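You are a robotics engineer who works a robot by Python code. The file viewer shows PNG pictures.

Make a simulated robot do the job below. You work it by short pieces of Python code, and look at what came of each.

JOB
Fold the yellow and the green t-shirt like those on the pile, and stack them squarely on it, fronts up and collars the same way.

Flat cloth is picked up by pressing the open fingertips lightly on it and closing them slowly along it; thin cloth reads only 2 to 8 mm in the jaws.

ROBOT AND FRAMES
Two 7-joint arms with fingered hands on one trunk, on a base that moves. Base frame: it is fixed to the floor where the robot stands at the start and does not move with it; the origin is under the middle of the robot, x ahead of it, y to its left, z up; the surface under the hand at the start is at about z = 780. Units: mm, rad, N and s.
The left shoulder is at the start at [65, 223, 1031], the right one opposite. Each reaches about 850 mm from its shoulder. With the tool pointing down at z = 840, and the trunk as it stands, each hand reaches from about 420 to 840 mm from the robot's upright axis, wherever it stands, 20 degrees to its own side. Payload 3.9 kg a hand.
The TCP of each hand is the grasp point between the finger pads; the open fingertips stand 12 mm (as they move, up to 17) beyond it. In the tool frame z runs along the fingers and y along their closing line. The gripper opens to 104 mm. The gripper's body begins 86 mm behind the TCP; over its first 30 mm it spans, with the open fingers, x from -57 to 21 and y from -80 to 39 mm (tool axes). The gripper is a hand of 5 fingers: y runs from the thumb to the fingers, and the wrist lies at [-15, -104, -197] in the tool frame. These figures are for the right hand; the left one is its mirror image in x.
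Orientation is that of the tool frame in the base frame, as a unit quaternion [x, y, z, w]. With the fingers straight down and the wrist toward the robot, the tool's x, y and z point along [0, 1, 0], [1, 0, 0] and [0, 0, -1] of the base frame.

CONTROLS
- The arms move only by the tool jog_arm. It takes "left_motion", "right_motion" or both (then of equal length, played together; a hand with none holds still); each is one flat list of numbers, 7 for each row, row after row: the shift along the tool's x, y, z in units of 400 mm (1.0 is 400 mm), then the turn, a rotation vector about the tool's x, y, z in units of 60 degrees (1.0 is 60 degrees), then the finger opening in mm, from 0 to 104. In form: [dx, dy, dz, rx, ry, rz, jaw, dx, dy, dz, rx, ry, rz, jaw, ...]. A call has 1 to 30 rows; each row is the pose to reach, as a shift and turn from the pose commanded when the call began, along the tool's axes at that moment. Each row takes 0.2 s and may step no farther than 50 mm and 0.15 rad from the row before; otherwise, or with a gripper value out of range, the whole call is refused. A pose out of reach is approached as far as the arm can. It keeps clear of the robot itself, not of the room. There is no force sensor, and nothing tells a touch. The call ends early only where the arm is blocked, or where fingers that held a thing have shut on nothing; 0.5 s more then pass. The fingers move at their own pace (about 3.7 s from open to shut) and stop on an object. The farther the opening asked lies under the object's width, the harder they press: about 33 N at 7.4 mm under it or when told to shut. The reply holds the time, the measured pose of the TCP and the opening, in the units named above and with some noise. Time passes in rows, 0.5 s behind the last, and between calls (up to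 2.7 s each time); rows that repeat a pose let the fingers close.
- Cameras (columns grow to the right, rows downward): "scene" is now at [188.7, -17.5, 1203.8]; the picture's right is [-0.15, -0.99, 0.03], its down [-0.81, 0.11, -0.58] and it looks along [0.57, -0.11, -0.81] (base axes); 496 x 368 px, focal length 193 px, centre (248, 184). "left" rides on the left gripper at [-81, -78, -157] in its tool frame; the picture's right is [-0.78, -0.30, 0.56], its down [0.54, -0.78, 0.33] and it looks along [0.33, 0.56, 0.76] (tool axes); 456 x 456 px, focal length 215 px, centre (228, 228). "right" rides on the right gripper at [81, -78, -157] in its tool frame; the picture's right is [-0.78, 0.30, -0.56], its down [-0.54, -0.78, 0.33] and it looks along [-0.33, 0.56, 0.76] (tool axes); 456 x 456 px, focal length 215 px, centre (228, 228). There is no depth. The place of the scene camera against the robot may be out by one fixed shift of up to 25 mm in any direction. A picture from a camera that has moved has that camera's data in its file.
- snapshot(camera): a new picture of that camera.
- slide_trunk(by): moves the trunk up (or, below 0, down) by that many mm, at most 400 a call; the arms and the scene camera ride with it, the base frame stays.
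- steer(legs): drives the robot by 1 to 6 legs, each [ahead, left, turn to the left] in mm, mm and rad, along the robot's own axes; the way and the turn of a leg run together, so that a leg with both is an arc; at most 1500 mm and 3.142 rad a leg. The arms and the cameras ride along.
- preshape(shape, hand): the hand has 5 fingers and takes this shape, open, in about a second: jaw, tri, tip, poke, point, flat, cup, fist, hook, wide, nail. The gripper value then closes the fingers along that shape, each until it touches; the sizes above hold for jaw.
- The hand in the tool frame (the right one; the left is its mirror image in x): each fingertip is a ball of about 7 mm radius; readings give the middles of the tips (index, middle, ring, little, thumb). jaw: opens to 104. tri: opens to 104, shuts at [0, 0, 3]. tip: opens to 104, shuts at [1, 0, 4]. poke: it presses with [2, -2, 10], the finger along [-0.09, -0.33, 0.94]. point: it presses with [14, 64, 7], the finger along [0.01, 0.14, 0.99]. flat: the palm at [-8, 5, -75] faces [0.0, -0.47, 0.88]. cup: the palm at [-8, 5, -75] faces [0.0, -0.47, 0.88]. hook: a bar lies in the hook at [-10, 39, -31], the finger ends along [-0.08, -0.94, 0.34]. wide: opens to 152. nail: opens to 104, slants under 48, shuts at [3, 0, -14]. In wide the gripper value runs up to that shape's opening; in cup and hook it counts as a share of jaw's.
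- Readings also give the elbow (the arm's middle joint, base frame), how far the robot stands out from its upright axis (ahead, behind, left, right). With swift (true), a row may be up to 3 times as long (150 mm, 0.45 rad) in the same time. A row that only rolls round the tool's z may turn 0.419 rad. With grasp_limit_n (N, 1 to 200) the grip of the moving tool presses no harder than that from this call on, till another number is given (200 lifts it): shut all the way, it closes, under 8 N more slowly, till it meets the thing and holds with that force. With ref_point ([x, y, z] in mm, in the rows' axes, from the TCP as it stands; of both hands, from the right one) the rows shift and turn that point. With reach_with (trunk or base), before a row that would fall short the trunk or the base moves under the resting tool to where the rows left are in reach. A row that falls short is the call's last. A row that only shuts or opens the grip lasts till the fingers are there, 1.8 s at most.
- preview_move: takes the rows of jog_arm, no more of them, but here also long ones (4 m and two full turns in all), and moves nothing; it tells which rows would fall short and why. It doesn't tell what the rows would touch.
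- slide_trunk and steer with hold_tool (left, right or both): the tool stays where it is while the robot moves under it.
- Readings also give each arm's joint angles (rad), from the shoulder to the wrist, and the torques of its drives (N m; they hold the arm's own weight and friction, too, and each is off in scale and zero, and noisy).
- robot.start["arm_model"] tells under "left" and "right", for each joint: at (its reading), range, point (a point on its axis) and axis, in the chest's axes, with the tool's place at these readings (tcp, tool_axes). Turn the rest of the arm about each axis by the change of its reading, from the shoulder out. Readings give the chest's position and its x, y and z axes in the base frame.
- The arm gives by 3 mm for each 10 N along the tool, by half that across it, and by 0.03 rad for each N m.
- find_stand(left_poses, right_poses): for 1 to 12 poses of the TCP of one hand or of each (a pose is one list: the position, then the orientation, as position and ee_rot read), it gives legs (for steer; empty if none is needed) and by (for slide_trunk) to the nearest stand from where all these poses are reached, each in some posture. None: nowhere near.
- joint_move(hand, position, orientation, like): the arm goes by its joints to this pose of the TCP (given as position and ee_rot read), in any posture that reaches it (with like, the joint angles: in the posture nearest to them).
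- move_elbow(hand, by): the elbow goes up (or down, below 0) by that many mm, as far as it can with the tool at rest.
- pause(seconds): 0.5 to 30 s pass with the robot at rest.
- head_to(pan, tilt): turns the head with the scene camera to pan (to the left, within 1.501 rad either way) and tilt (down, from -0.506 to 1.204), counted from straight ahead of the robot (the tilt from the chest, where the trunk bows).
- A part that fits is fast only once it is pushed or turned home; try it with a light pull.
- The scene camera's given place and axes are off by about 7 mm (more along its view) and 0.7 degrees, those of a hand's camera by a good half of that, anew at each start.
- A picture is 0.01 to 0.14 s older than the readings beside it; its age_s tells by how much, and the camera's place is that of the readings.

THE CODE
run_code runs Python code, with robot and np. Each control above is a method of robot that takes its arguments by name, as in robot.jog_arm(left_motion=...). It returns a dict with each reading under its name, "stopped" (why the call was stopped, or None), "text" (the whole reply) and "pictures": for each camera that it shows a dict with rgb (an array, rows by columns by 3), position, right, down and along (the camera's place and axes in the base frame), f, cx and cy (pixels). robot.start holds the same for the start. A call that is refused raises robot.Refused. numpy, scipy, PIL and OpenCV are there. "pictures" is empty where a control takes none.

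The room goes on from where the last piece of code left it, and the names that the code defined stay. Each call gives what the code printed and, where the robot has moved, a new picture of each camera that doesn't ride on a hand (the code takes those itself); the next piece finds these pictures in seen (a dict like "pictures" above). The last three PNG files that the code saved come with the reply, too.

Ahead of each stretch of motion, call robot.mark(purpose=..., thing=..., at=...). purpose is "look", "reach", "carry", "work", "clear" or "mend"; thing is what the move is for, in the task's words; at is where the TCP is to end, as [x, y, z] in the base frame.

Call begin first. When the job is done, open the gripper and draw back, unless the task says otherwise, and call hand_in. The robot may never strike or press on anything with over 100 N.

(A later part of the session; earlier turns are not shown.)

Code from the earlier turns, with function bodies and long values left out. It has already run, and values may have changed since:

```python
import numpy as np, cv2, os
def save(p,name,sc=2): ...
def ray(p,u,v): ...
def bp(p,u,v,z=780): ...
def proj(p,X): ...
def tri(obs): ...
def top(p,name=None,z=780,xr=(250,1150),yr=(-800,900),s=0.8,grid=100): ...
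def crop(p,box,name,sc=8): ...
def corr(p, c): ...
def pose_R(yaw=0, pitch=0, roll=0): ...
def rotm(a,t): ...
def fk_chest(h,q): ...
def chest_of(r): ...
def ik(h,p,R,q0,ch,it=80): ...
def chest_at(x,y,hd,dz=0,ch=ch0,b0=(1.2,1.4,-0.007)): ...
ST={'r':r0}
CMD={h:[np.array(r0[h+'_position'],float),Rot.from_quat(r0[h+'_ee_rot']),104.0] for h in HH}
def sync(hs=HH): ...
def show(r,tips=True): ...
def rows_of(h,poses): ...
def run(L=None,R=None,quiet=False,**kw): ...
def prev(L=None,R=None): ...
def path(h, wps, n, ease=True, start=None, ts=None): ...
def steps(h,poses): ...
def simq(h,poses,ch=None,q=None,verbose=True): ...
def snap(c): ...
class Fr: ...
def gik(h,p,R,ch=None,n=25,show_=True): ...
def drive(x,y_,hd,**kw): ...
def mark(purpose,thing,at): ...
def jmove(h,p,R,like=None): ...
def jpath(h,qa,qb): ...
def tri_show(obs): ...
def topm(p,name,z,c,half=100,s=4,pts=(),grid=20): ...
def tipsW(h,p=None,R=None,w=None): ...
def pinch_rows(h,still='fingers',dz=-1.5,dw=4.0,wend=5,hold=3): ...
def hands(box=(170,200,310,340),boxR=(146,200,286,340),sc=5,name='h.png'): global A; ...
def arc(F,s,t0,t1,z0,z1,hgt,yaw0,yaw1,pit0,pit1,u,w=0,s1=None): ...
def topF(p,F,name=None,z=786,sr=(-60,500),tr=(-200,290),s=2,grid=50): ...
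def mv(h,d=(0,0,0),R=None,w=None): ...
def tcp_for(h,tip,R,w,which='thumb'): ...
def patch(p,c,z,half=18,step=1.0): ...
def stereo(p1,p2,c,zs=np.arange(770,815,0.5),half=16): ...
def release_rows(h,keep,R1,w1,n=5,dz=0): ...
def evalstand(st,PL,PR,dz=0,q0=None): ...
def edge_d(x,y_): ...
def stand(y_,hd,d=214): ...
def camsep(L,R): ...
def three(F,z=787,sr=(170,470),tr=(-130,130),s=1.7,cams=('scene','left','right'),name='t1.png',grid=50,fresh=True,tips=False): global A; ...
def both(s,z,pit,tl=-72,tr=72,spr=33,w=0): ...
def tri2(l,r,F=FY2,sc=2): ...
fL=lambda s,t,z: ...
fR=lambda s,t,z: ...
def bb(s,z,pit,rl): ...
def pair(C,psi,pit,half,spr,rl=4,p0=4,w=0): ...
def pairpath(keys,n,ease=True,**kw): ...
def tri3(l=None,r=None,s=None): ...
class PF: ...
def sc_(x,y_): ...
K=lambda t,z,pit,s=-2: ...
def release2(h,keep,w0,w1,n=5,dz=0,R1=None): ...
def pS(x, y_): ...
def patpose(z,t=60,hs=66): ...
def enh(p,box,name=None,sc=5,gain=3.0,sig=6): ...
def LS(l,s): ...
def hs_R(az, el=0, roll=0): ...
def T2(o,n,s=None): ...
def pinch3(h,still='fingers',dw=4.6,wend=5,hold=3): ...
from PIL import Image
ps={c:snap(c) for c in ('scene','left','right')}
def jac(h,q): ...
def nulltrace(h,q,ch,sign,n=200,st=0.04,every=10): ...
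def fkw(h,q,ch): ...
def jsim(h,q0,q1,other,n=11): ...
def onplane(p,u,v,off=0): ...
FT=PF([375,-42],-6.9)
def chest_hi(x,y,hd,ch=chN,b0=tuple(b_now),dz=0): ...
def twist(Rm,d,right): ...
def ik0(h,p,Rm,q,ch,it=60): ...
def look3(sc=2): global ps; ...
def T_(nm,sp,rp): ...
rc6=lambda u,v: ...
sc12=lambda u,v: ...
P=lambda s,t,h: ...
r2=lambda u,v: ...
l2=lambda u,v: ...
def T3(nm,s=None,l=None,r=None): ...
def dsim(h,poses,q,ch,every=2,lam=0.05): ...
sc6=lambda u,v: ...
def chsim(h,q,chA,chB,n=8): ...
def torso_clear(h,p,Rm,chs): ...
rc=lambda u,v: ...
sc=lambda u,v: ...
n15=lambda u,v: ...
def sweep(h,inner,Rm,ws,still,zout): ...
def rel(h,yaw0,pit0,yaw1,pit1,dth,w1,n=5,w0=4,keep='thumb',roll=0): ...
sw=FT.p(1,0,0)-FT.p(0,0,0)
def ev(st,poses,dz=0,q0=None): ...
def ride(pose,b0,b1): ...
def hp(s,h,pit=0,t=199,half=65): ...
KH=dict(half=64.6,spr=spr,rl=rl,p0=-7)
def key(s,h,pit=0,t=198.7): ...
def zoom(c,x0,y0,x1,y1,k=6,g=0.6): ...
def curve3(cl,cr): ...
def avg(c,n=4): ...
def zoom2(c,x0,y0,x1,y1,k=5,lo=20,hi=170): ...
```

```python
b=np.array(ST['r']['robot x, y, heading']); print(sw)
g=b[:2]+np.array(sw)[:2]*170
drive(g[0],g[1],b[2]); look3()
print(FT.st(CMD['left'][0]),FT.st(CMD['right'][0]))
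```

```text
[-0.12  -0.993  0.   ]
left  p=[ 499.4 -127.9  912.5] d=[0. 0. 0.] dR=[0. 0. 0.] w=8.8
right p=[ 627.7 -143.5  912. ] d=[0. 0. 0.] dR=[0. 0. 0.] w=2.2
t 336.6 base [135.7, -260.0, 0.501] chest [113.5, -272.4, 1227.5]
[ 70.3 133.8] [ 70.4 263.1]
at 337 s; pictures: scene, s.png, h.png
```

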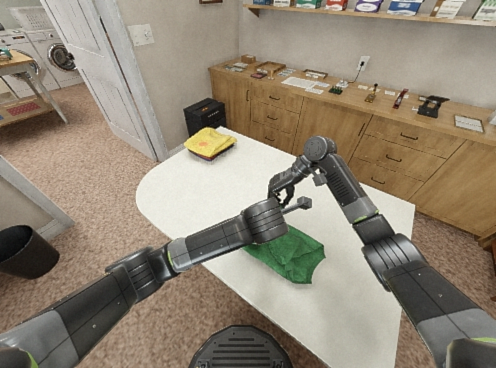

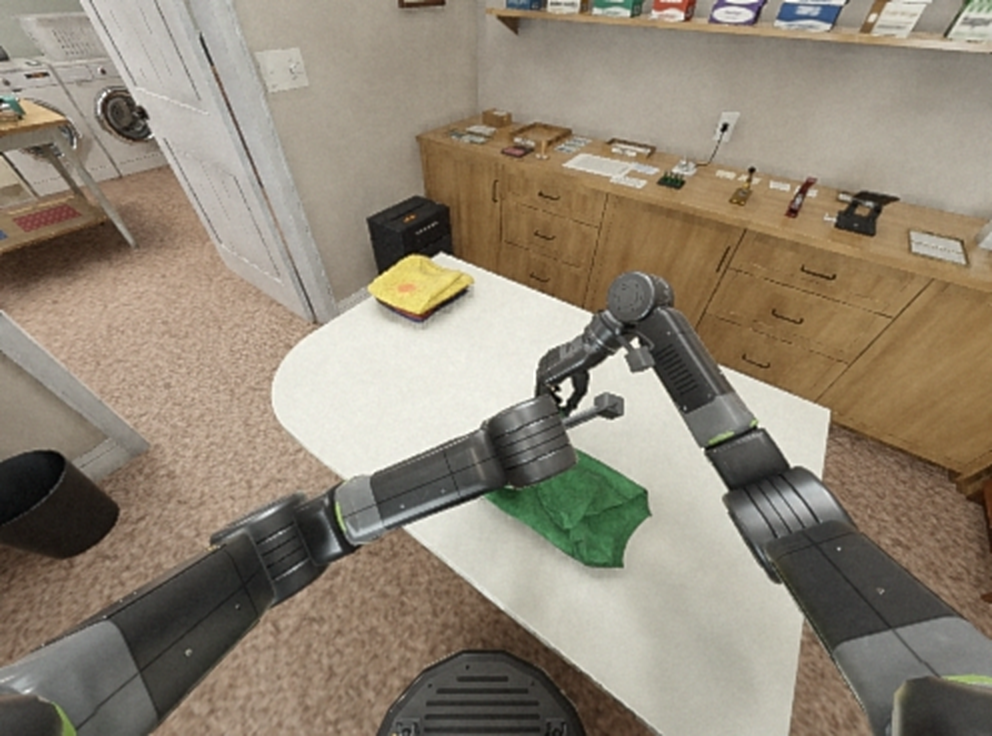

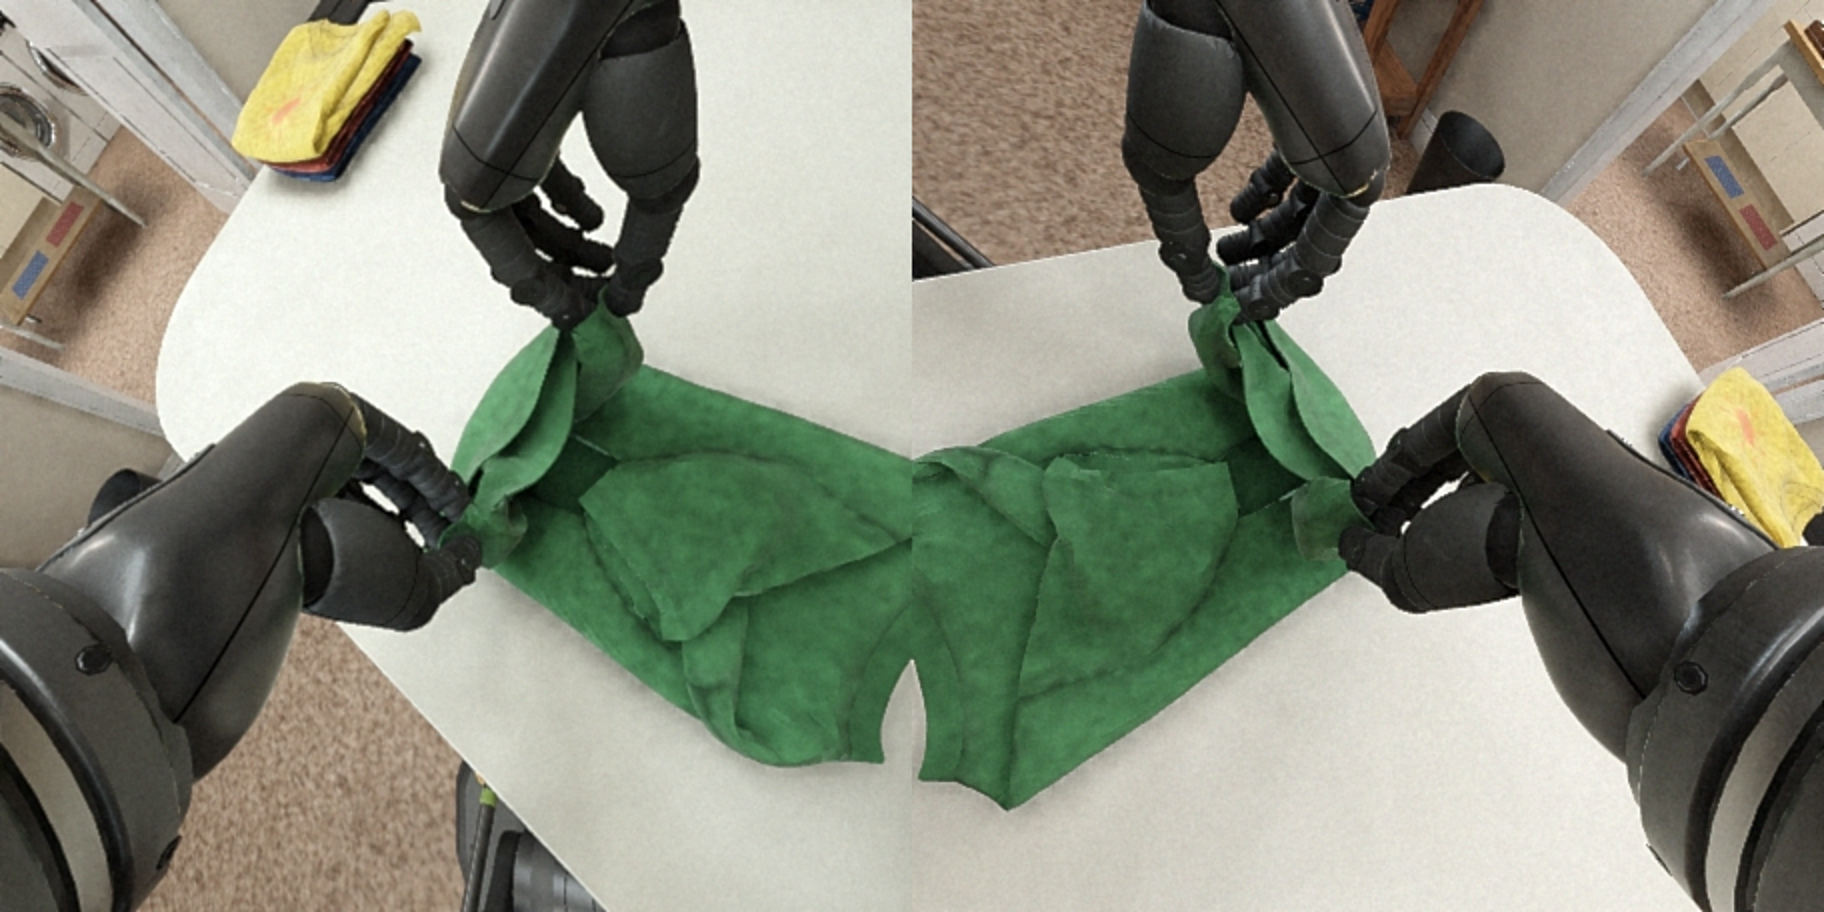

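```python
for c in ('left','right'): ps[c]=avg(c)
Image.fromarray(np.hstack([zoom2('left',200,130,370,320),zoom2('right',100,120,270,310)])).save('z.png')
T3('near tip',l=l2(882,762),s=(311,283.5)); T3('far tip',r=r2(920,778),s=(325.5,258))
print(FT.st(bp(ps['left'],*l2(882,762),783)),FT.st(bp(ps['right'],*r2(920,778),783)))
curve3([(557,340),(545,380),(530,415),(505,450),(478,465)],[(1252,322),(1275,350),(1290,375),(1298,405),(1320,450),(1350,478)])
curve3([(575,350),(574,400),(566,440),(545,475),(520,490)],[(1238,345),(1246,385),(1255,420),(1275,455),(1305,478),(1325,480)])
```

```text
near tip s,t [252. 145.] h 21 [[0.2, 0.0], [-1.0, -0.2]]
far tip s,t [262. 249.] h 18 [[0.6, 0.0], [1.9, -2.2]]
[258.8 144.6] [269.  250.3]
[557. 340.] [1273.  348.] [ 99. 198.] 206 0.7
[545. 380.] [1297.  402.] [ 79. 202.] 161 0.0
[530. 415.] [1318.  446.] [ 38. 209.] 69 0.2
[505. 450.] [1309.  428.] [ 14. 188.] 24 0.0
[478. 465.] [1273.  348.] [ 55. 164.] 124 0.8
[575. 350.] [1325.  480.] [ 69. 232.] 127 1.5
[574. 400.] [1246.  385.] [ 99. 195.] 176 0.0
[566. 440.] [1271.  448.] [ 72. 201.] 88 0.7
[545. 475.] [1265.  438.] [ 55. 184.] 41 0.9
[520. 490.] [1247.  390.] [ 64. 166.] 85 0.0
at 337 s; pictures: z.png
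```

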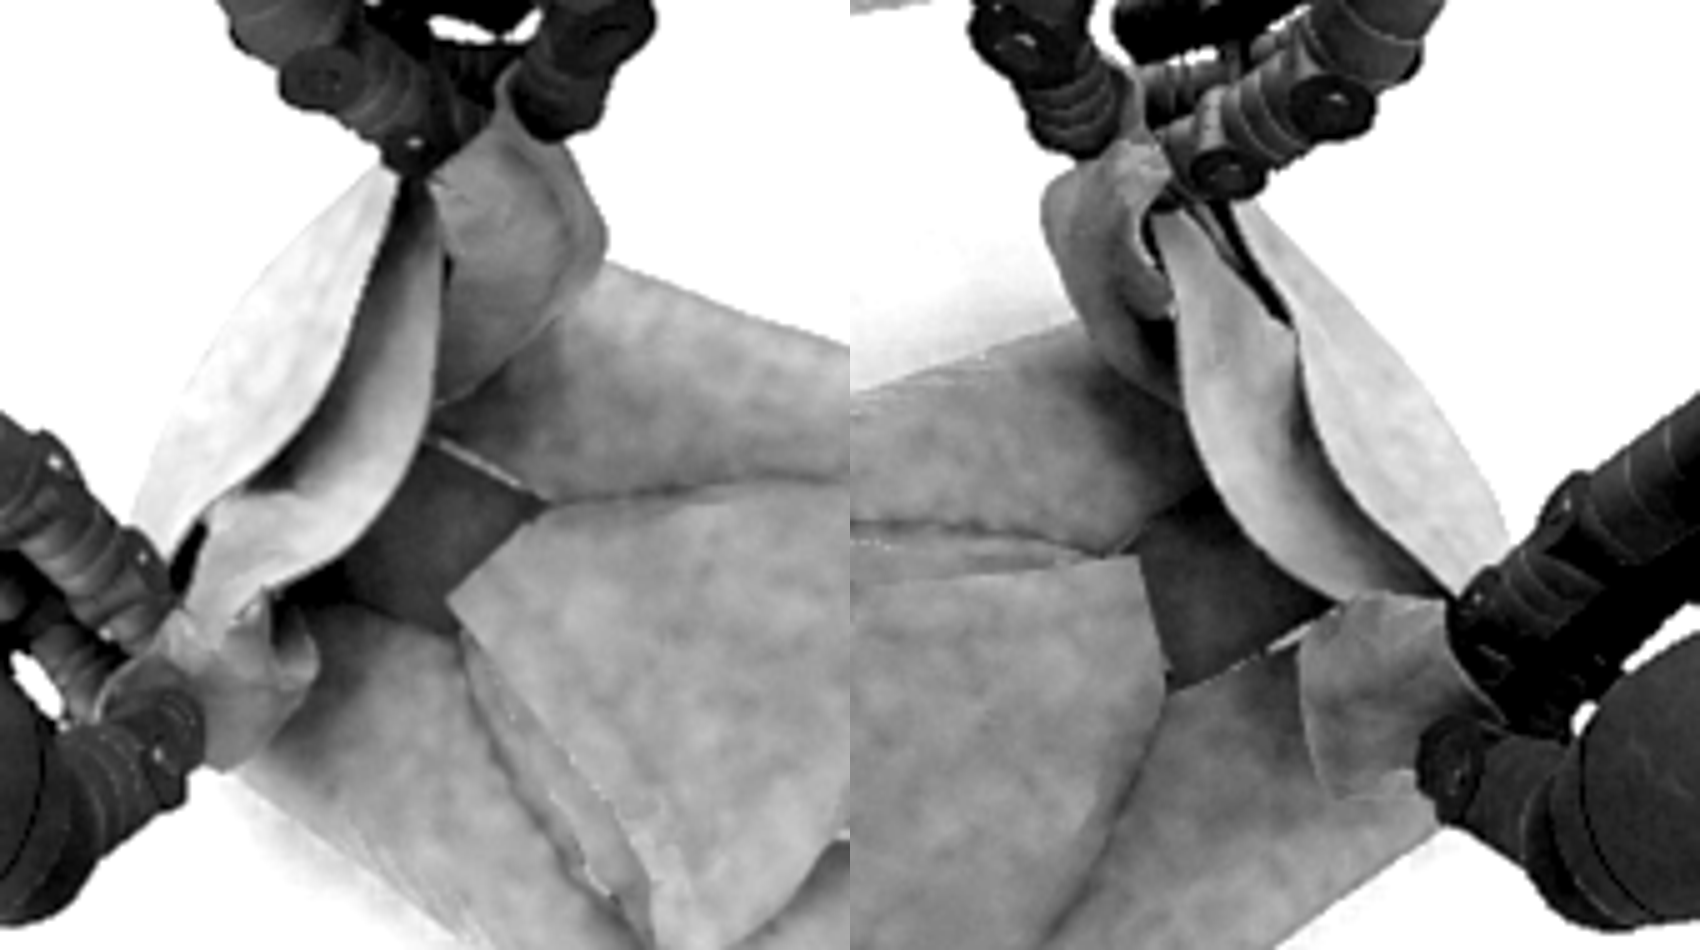

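```python
b=np.array(ST['r']['robot x, y, heading'])
g=b[:2]+np.array(sw)[:2]*78
drive(g[0],g[1],b[2])
c=(CMD['left'][0]+CMD['right'][0])/2; s0,t0=FT.st(c); print(s0,t0,c[2])
A,B=pairpath([key(s0,c[2]-780,0,t0),key(175,124,4),key(198,100,9)],8,**KH)
print(steps('left',A),steps('right',B),[int(camsep(a,b)) for a,b in zip(A,B)])
r=ST['r']; dsim('left',A,r['left_joint angles'],chest_of(r),2)
pv=prev(A,B)
```

```text
left  p=[ 490.  -206.2  912.4] d=[0. 0. 0.] dR=[0. 0. 0.] w=8.8
right p=[ 618.3 -221.8  912. ] d=[0. 0. 0.] dR=[0. 0. 0.] w=2.2
t 338.3 base [128.1, -338.9, 0.497] chest [104.1, -350.9, 1227.5]
149.2 198.5 912.2
(np.float64(9.261346564401865), 0.025232388971628845) (np.float64(9.261346564401848), 0.025232388971628838) [86, 86, 86, 86, 86, 86, 86, 86]
left 1 [ 0.75  0.   -1.17  1.84  0.14 -2.03  1.61] 0.0 [238. -43. 991.]
left 3 [ 0.75 -0.04 -1.23  1.81  0.1  -2.04  1.64] 0.0 [243. -57. 990.]
left 5 [ 0.74 -0.08 -1.29  1.76  0.05 -2.05  1.66] 0.0 [246. -70. 989.]
left 7 [ 0.73 -0.1  -1.33  1.72  0.02 -2.04  1.68] 0.0 [247. -78. 988.]
every row is in reach
left fingertips at the last pose, as now bent (base frame): [[495.0, -252.0, 877.0], [482.0, -240.0, 877.0], [467.0, -233.0, 879.0], [455.0, -222.0, 891.0], [481.0, -260.0, 879.0]]
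right fingertips at the last pose, as now bent (base frame): [[603.0, -265.0, 876.0], [619.0, -259.0, 876.0], [636.0, -257.0, 879.0], [649.0, -248.0, 890.0], [614.0, -276.0, 878.0]]
at 338 s; pictures: scene
```

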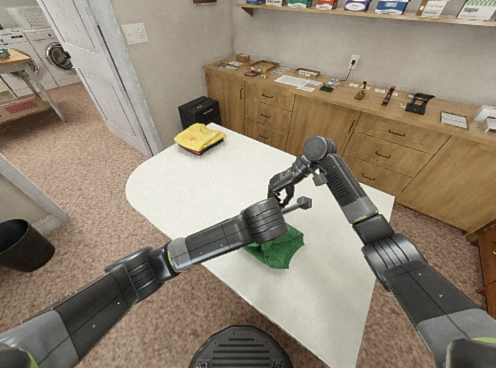

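```python
A,B=pairpath([key(s0,c[2]-780,0,t0),key(175,120,4),key(196,92,9)],9,**KH)
run(A,B); look3()
```

```text
left  p=[ 484.9 -252.8  872.1] d=[ 0.3 -0.1  0.1] dR=[0.    0.001 0.002] w=8.8
   tips(tool) i,m,t [[-6.1, 8.8, 3.1], [11.0, 9.8, 3.2], [0.0, -6.2, 1.1]]  low z [862.3 861.6 864.5 876.1 863.9]  q [0.948, -0.061, -1.541, 1.716, 0.321, -1.986, 1.951]  tau [8.75, -3.16, 5.52, 2.81, -0.31, -0.15, -0.1]
right p=[ 612.6 -268.   871.9] d=[-0.2  0.2 -0.1] dR=[ 0.001  0.002 -0.002] w=2.2
   tips(tool) i,m,t [[6.1, 8.8, 4.4], [-11.2, 7.9, 4.1], [1.7, -5.5, 2.5]]  low z [860.9 860.5 864.  874.  862.4]  q [0.609, 0.475, -0.419, 1.484, 1.255, -1.599, -1.045]  tau [13.97, 2.89, 4.55, 4.37, 0.61, 0.15, 0.08]
t 340.7 base [128.1, -338.7, 0.497] chest [104.2, -351.4, 1228.0]
at 341 s; pictures: scene, s.png, h.png
```

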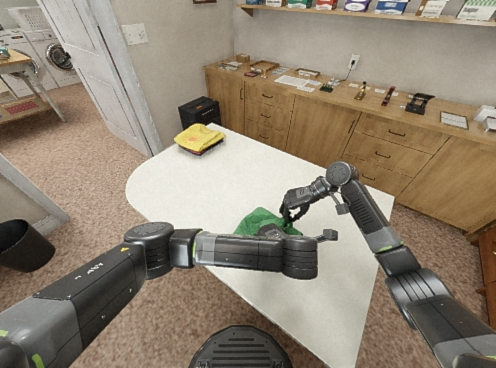

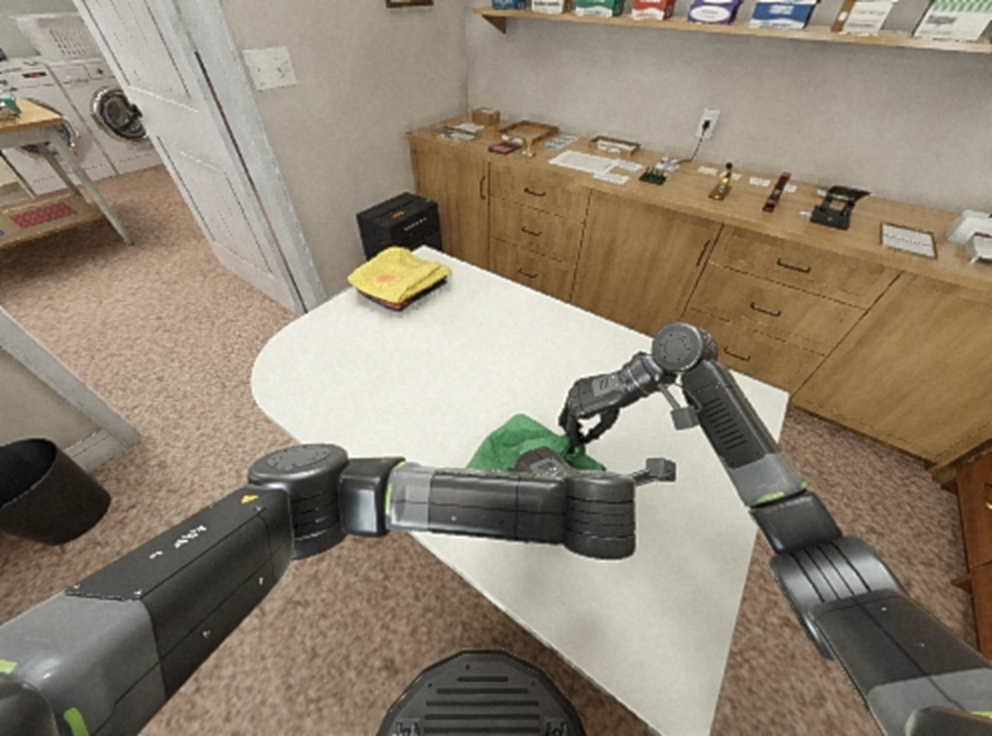

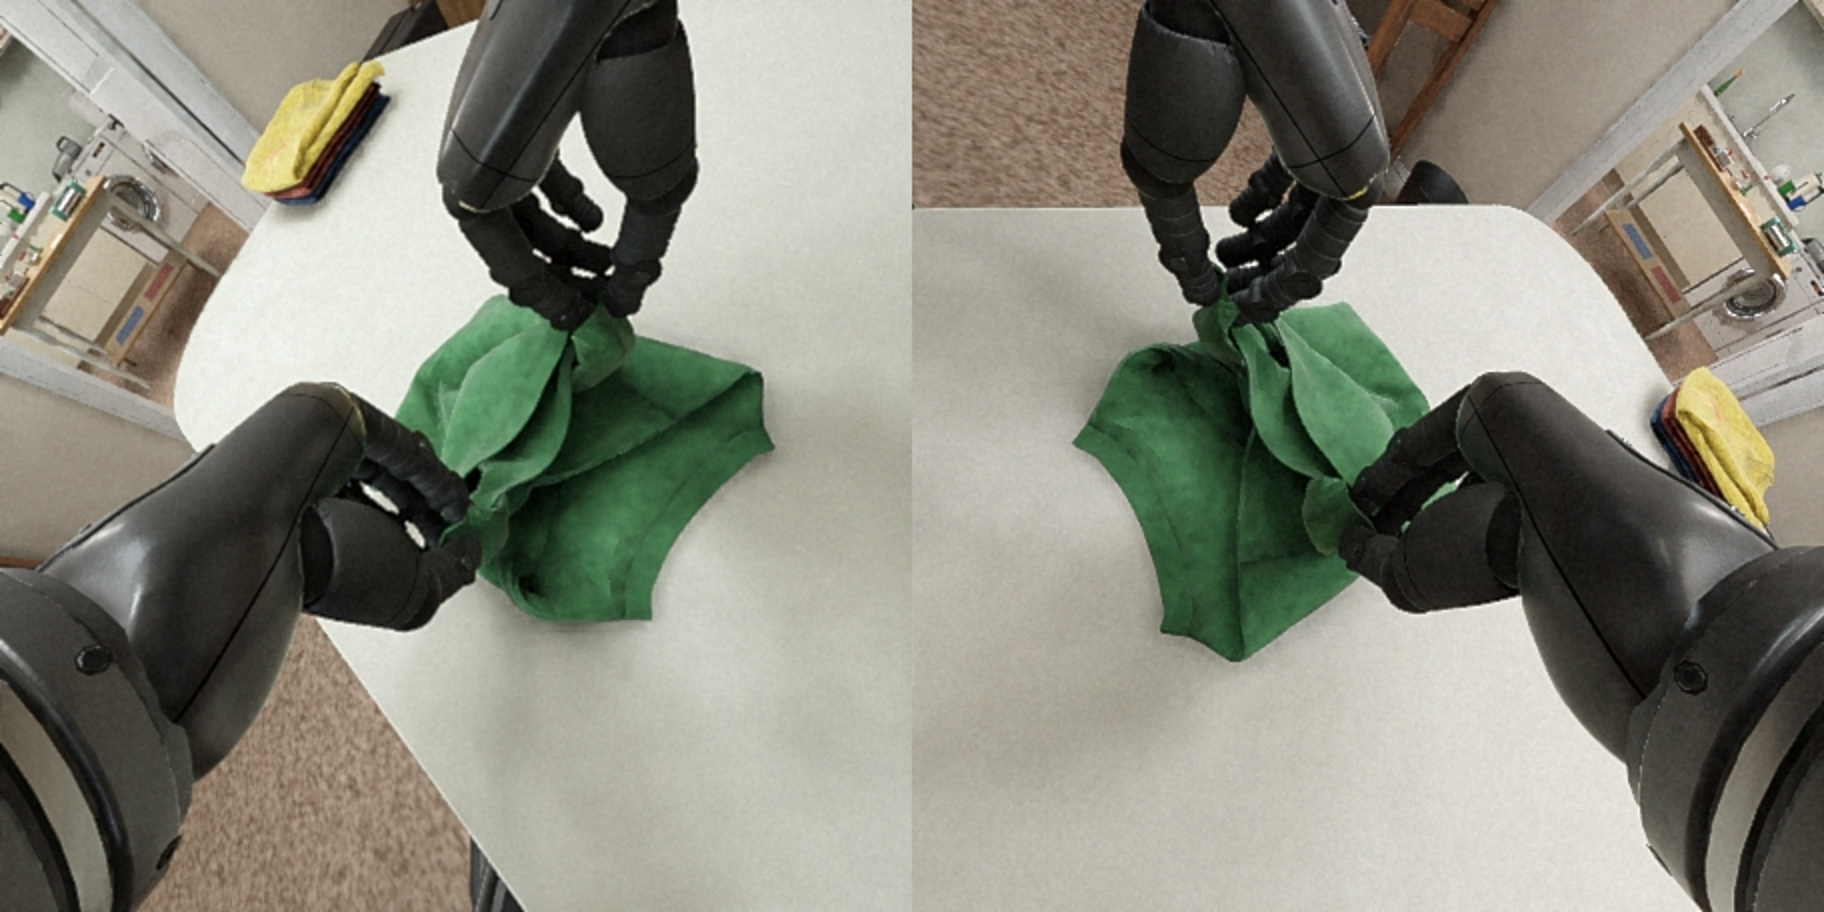

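```python
for c in ('left','right','scene'): ps[c]=avg(c)
T3('near tip',l=l2(651,620),r=r2(1073,442)); T3('far tip',l=l2(774,448),r=r2(1162,631)); T3('far shoulder',l=l2(762,372),r=r2(1240,660))
T3('far crease',l=l2(497,296),s=(259,207.5))
ims=[topF(ps[c],FT,None,797,(-10,290),(70,330),2,25) for c in ('scene','left','right')]
Image.fromarray(np.hstack(ims)).save('t.png')
Image.fromarray(np.hstack([zoom2('left',190,130,360,320),zoom2('right',110,120,280,310)])).save('z.png')
```

```text
near tip s,t [260. 144.] h 1 [[-0.1, -0.1], [-0.1, 0.0]]
far tip s,t [268. 252.] h -2 [[0.3, 0.1], [0.2, -0.1]]
far shoulder s,t [246. 286.] h 6 [[-0.3, -0.1], [-0.3, 0.2]]
far crease s,t [ 43. 300.] h 7 [[-0.1, 0.3], [0.1, -0.8]]
at 341 s; pictures: t.png, z.png
```

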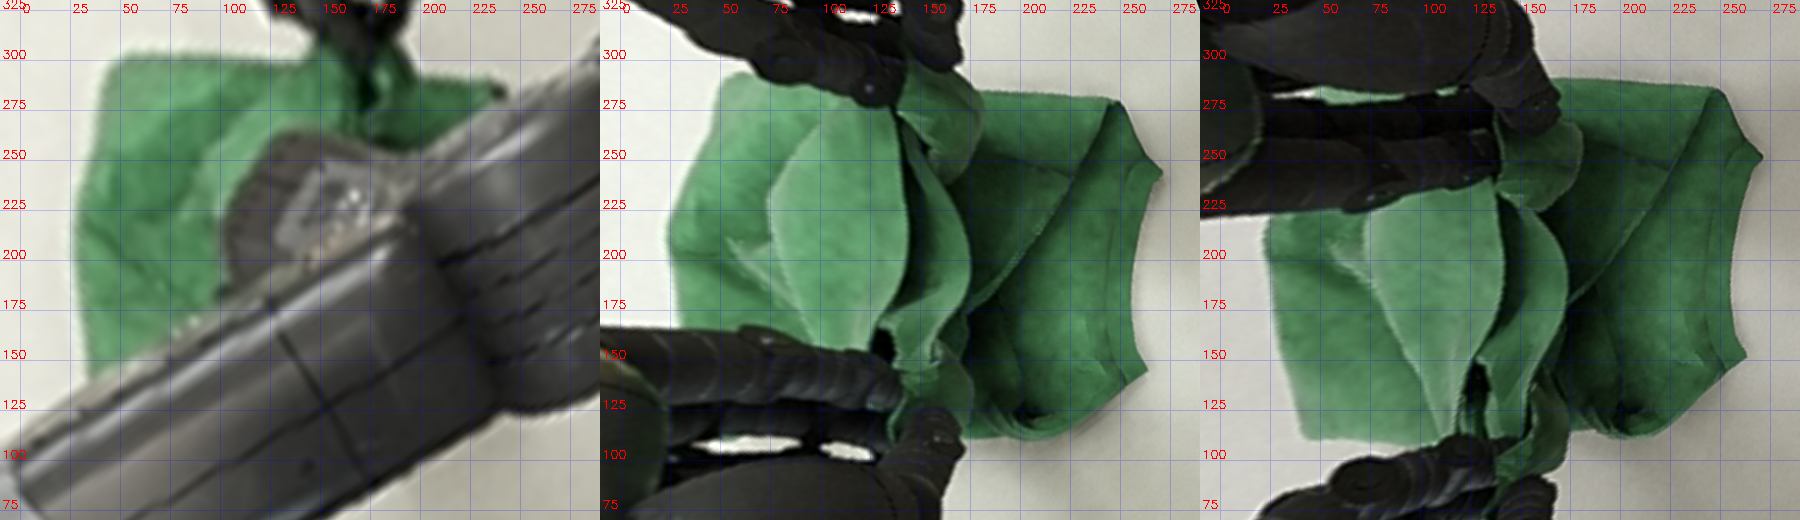

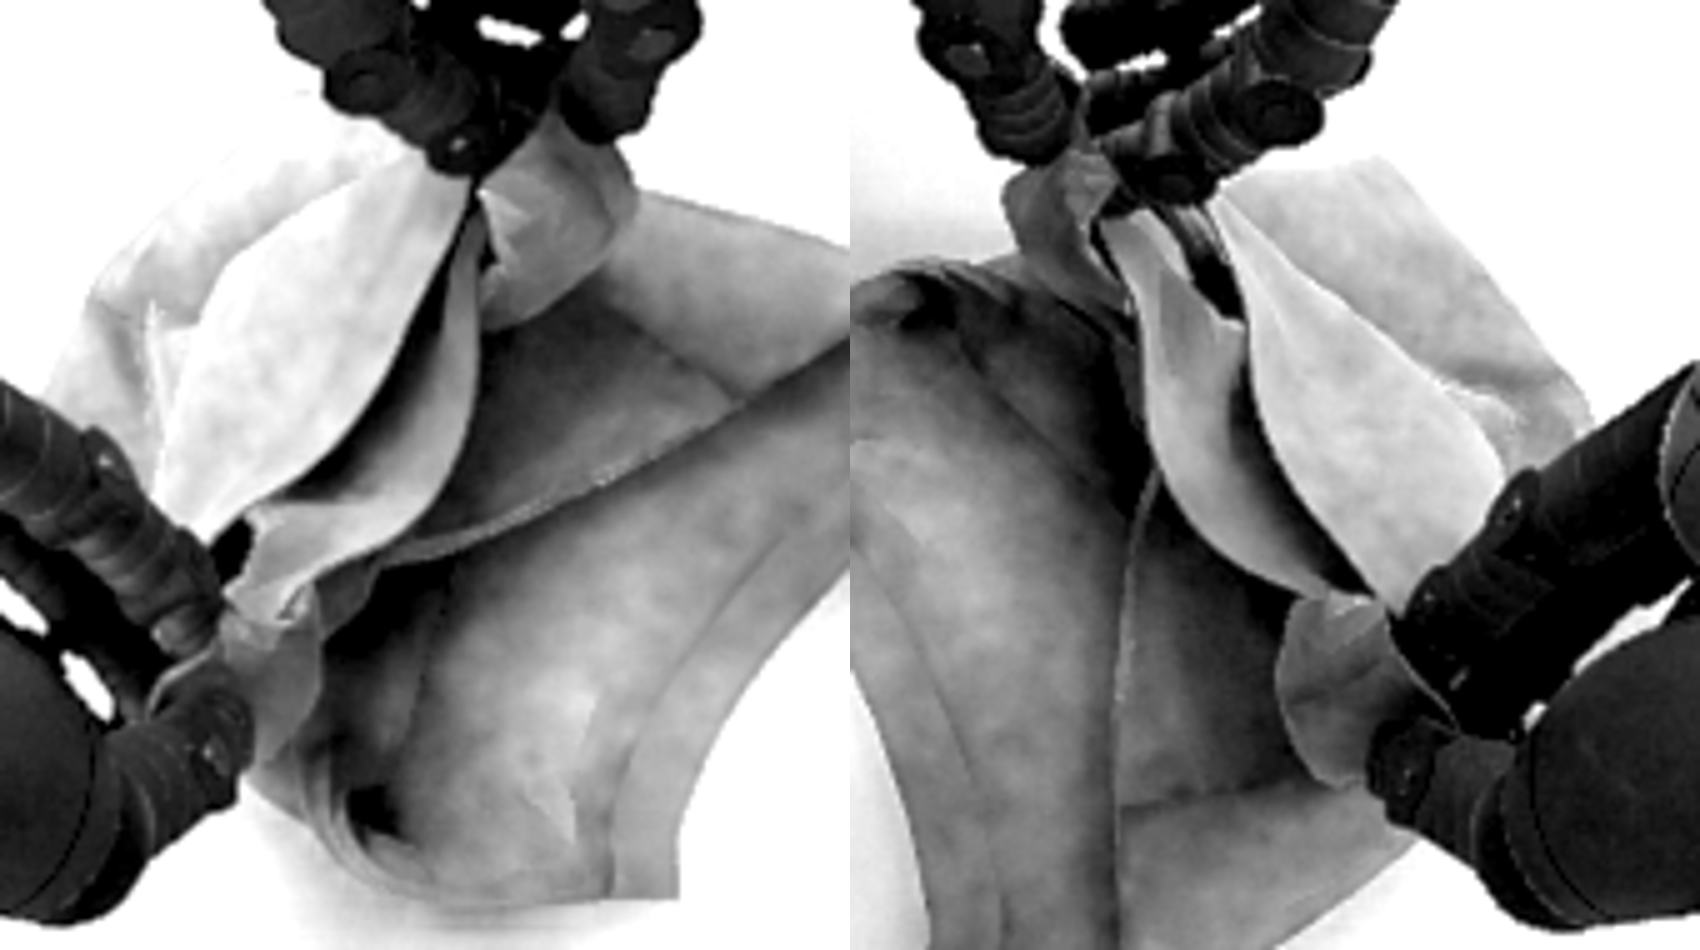

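```python
A,B=pairpath([key(196,92,9),key(213,68,11),key(223,45,12)],7,**KH)
print(steps('left',A))
run(A,B); look3()
for c in ('left','right','scene'): ps[c]=avg(c)
ims=[topF(ps[c],FT,None,800,(-10,290),(70,330),2,25) for c in ('scene','left','right')]
Image.fromarray(np.hstack(ims)).save('t.png')
```

```text
(np.float64(9.95124001874877), 0.010853824765968523)
left  p=[ 481.2 -279.5  825.1] d=[-0.1 -0.   0.1] dR=[0.002 0.001 0.   ] w=8.8
   tips(tool) i,m,t [[-6.1, 8.8, 3.1], [11.0, 9.8, 3.2], [0.0, -6.2, 1.1]]  low z [815.6 815.3 818.6 830.7 816.7]  q [0.871, -0.147, -1.637, 1.562, 0.232, -1.937, 1.988]  tau [7.8, -4.68, 4.78, 2.43, -0.18, -0.18, -0.11]
right p=[ 609.8 -295.2  825. ] d=[ 0.2 -0.2  0. ] dR=[-0.004 -0.    -0.003] w=2.2
   tips(tool) i,m,t [[6.1, 8.8, 4.4], [-11.2, 7.9, 4.1], [1.7, -5.5, 2.5]]  low z [814.1 814.2 818.  828.4 815.2]  q [0.487, 0.515, -0.379, 1.461, 1.281, -1.506, -1.187]  tau [12.49, 4.7, 4.55, 5.21, 0.63, 0.09, 0.06]
t 342.6 base [128.1, -338.7, 0.497] chest [104.1, -351.9, 1228.0]
at 343 s; pictures: scene, s.png, h.png, t.png
```

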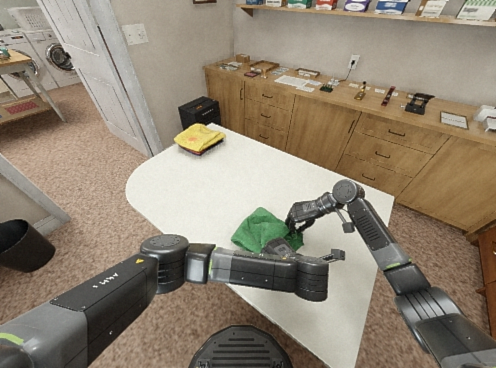

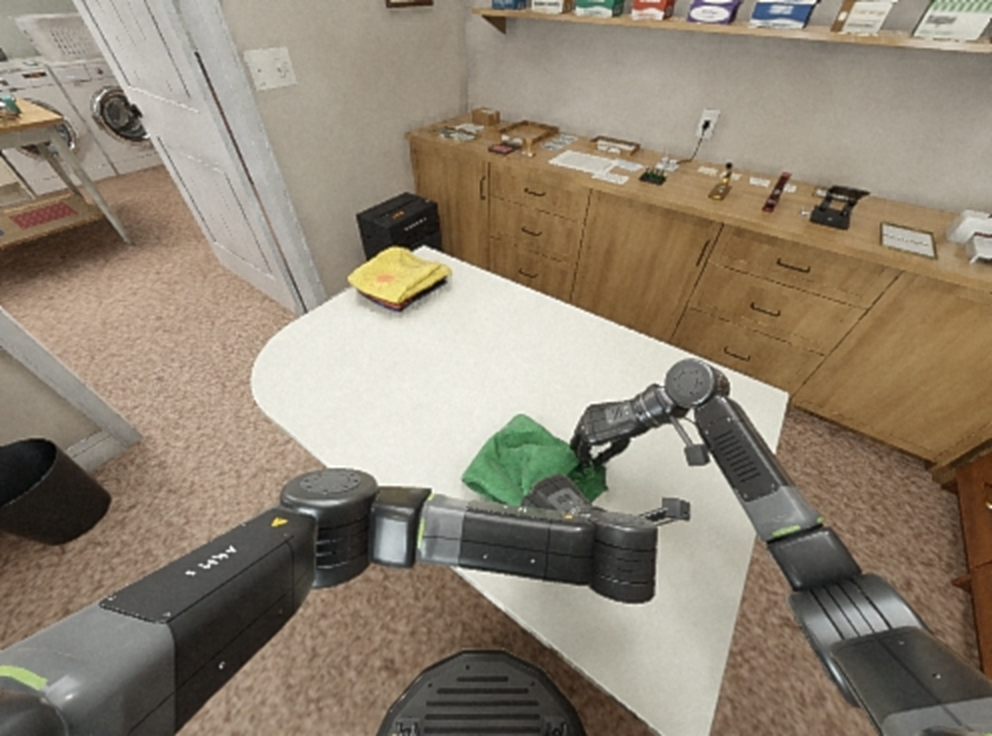

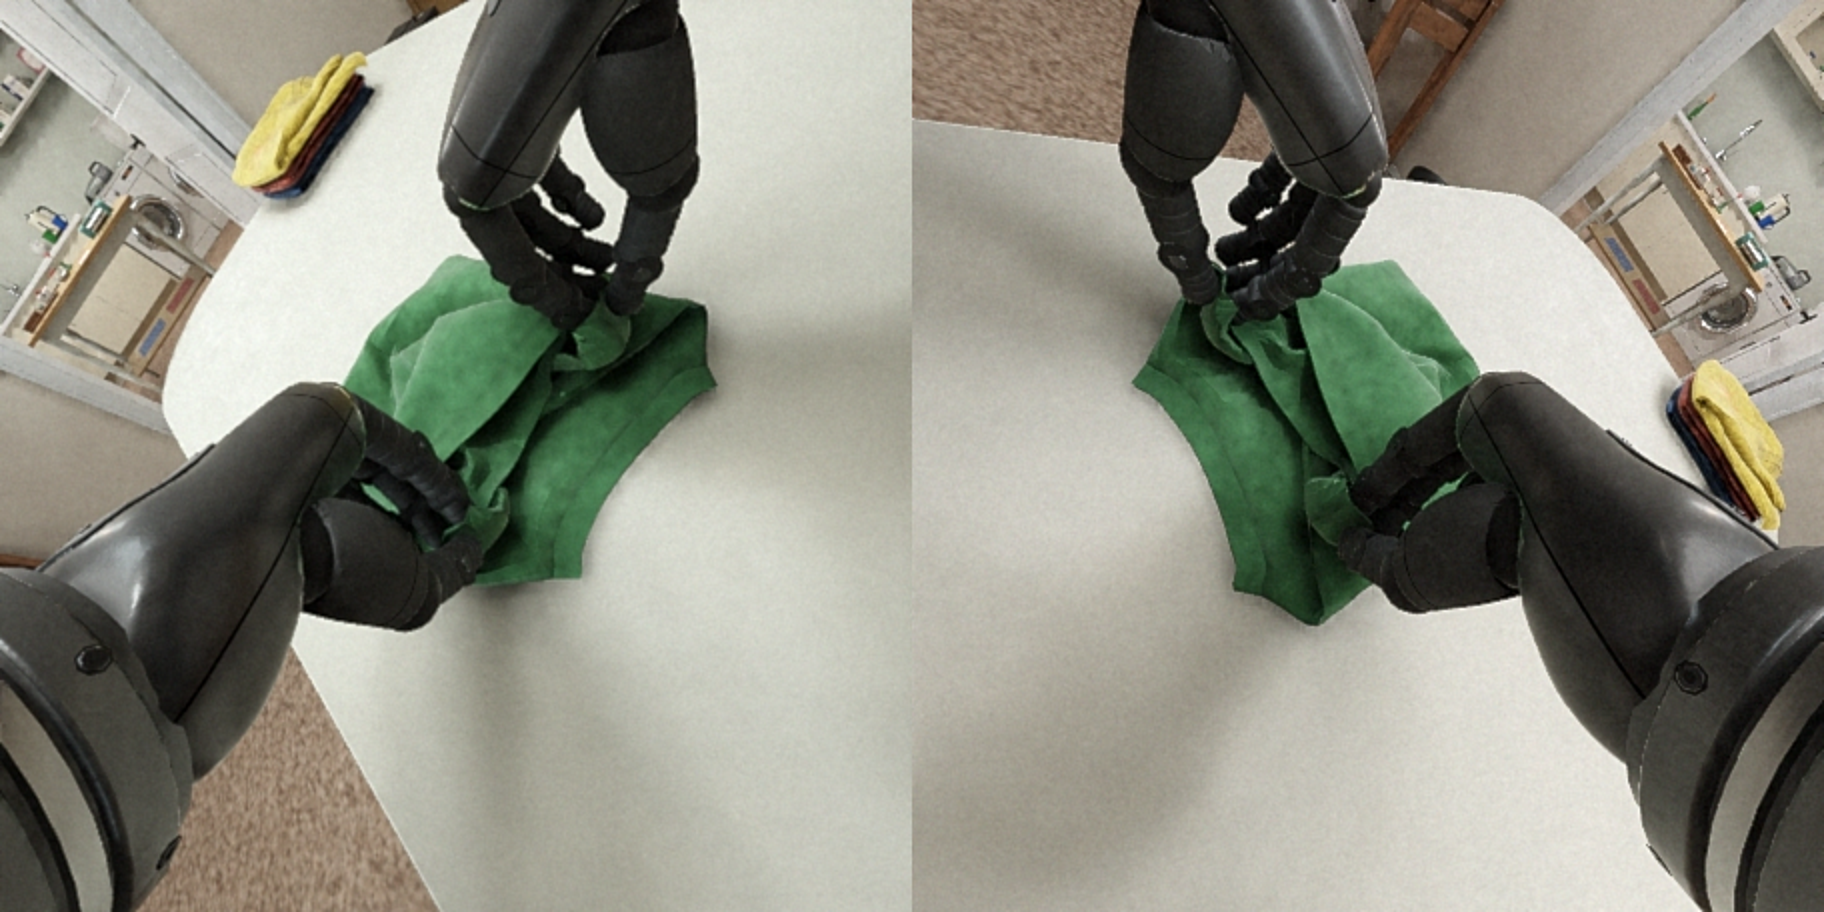

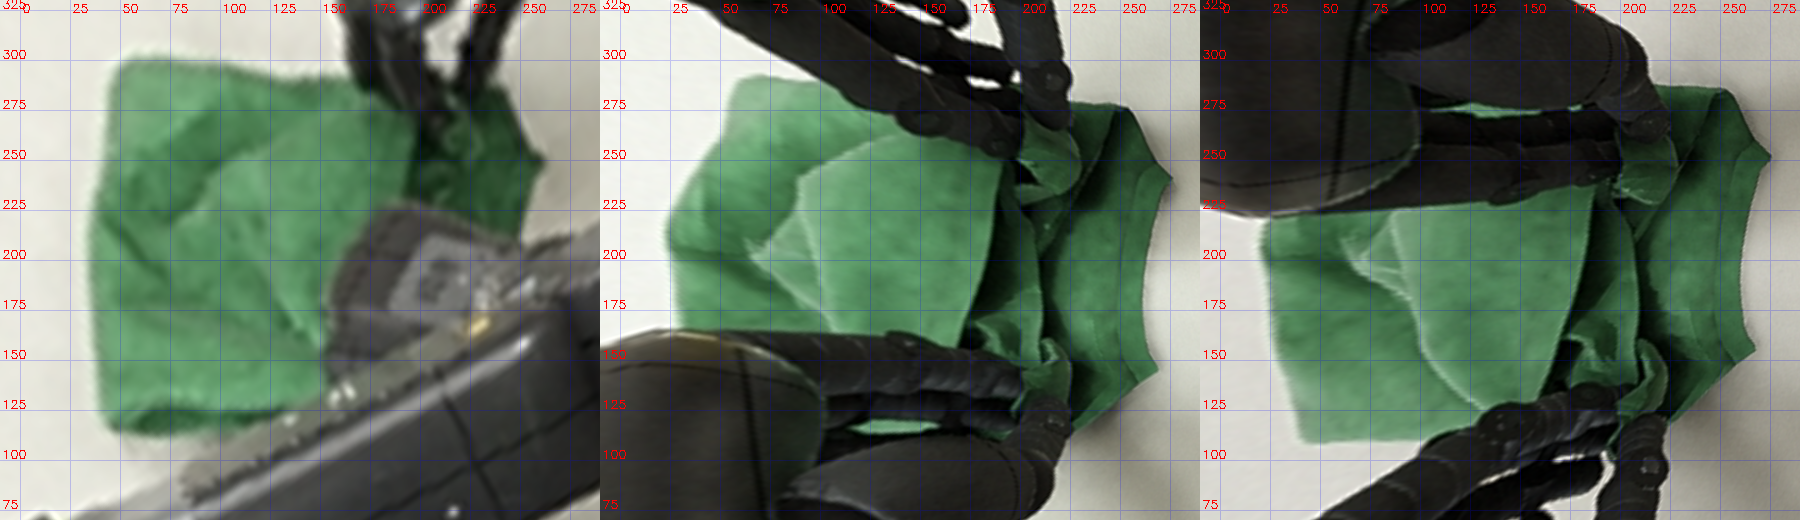

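```python
A,B=pairpath([key(223,45,12),key(231,41,12),key(235,35,12)],4,**KH)
run(A,B,quiet=True); look3()
for c in ('left','right','scene'): ps[c]=avg(c)
ims=[topF(ps[c],FT,None,800,(-10,290),(70,330),2,25) for c in ('scene','left','right')]
Image.fromarray(np.hstack(ims)).save('t.png'); show(ST['r'])
```

```text
left  p=[ 479.9 -290.9  814.8] d=[ 0.   0.5 -0.2] dR=[0.001 0.001 0.003] w=8.8
   tips(tool) i,m,t [[-6.1, 8.8, 3.1], [11.0, 9.8, 3.2], [0.0, -6.2, 1.1]]  low z [805.3 805.  808.3 820.4 806.4]  q [0.864, -0.178, -1.665, 1.518, 0.237, -1.92, 2.014]  tau [7.87, -4.79, 4.39, 2.64, -0.38, -0.16, 0.11]
right p=[ 608.4 -307.   814.6] d=[ 0.2 -0.1 -0.4] dR=[-0.004 -0.    -0.003] w=2.3
   tips(tool) i,m,t [[6.1, 8.8, 4.4], [-11.2, 7.9, 4.1], [1.7, -5.5, 2.5]]  low z [803.7 803.8 807.6 818.  804.8]  q [0.456, 0.534, -0.368, 1.461, 1.29, -1.494, -1.215]  tau [11.82, 4.39, 4.45, 4.56, 0.61, 0.15, 0.01]
t 343.8 base [128.1, -338.7, 0.497] chest [104.1, -351.8, 1227.4]
at 344 s; pictures: scene, s.png, h.png, t.png
```

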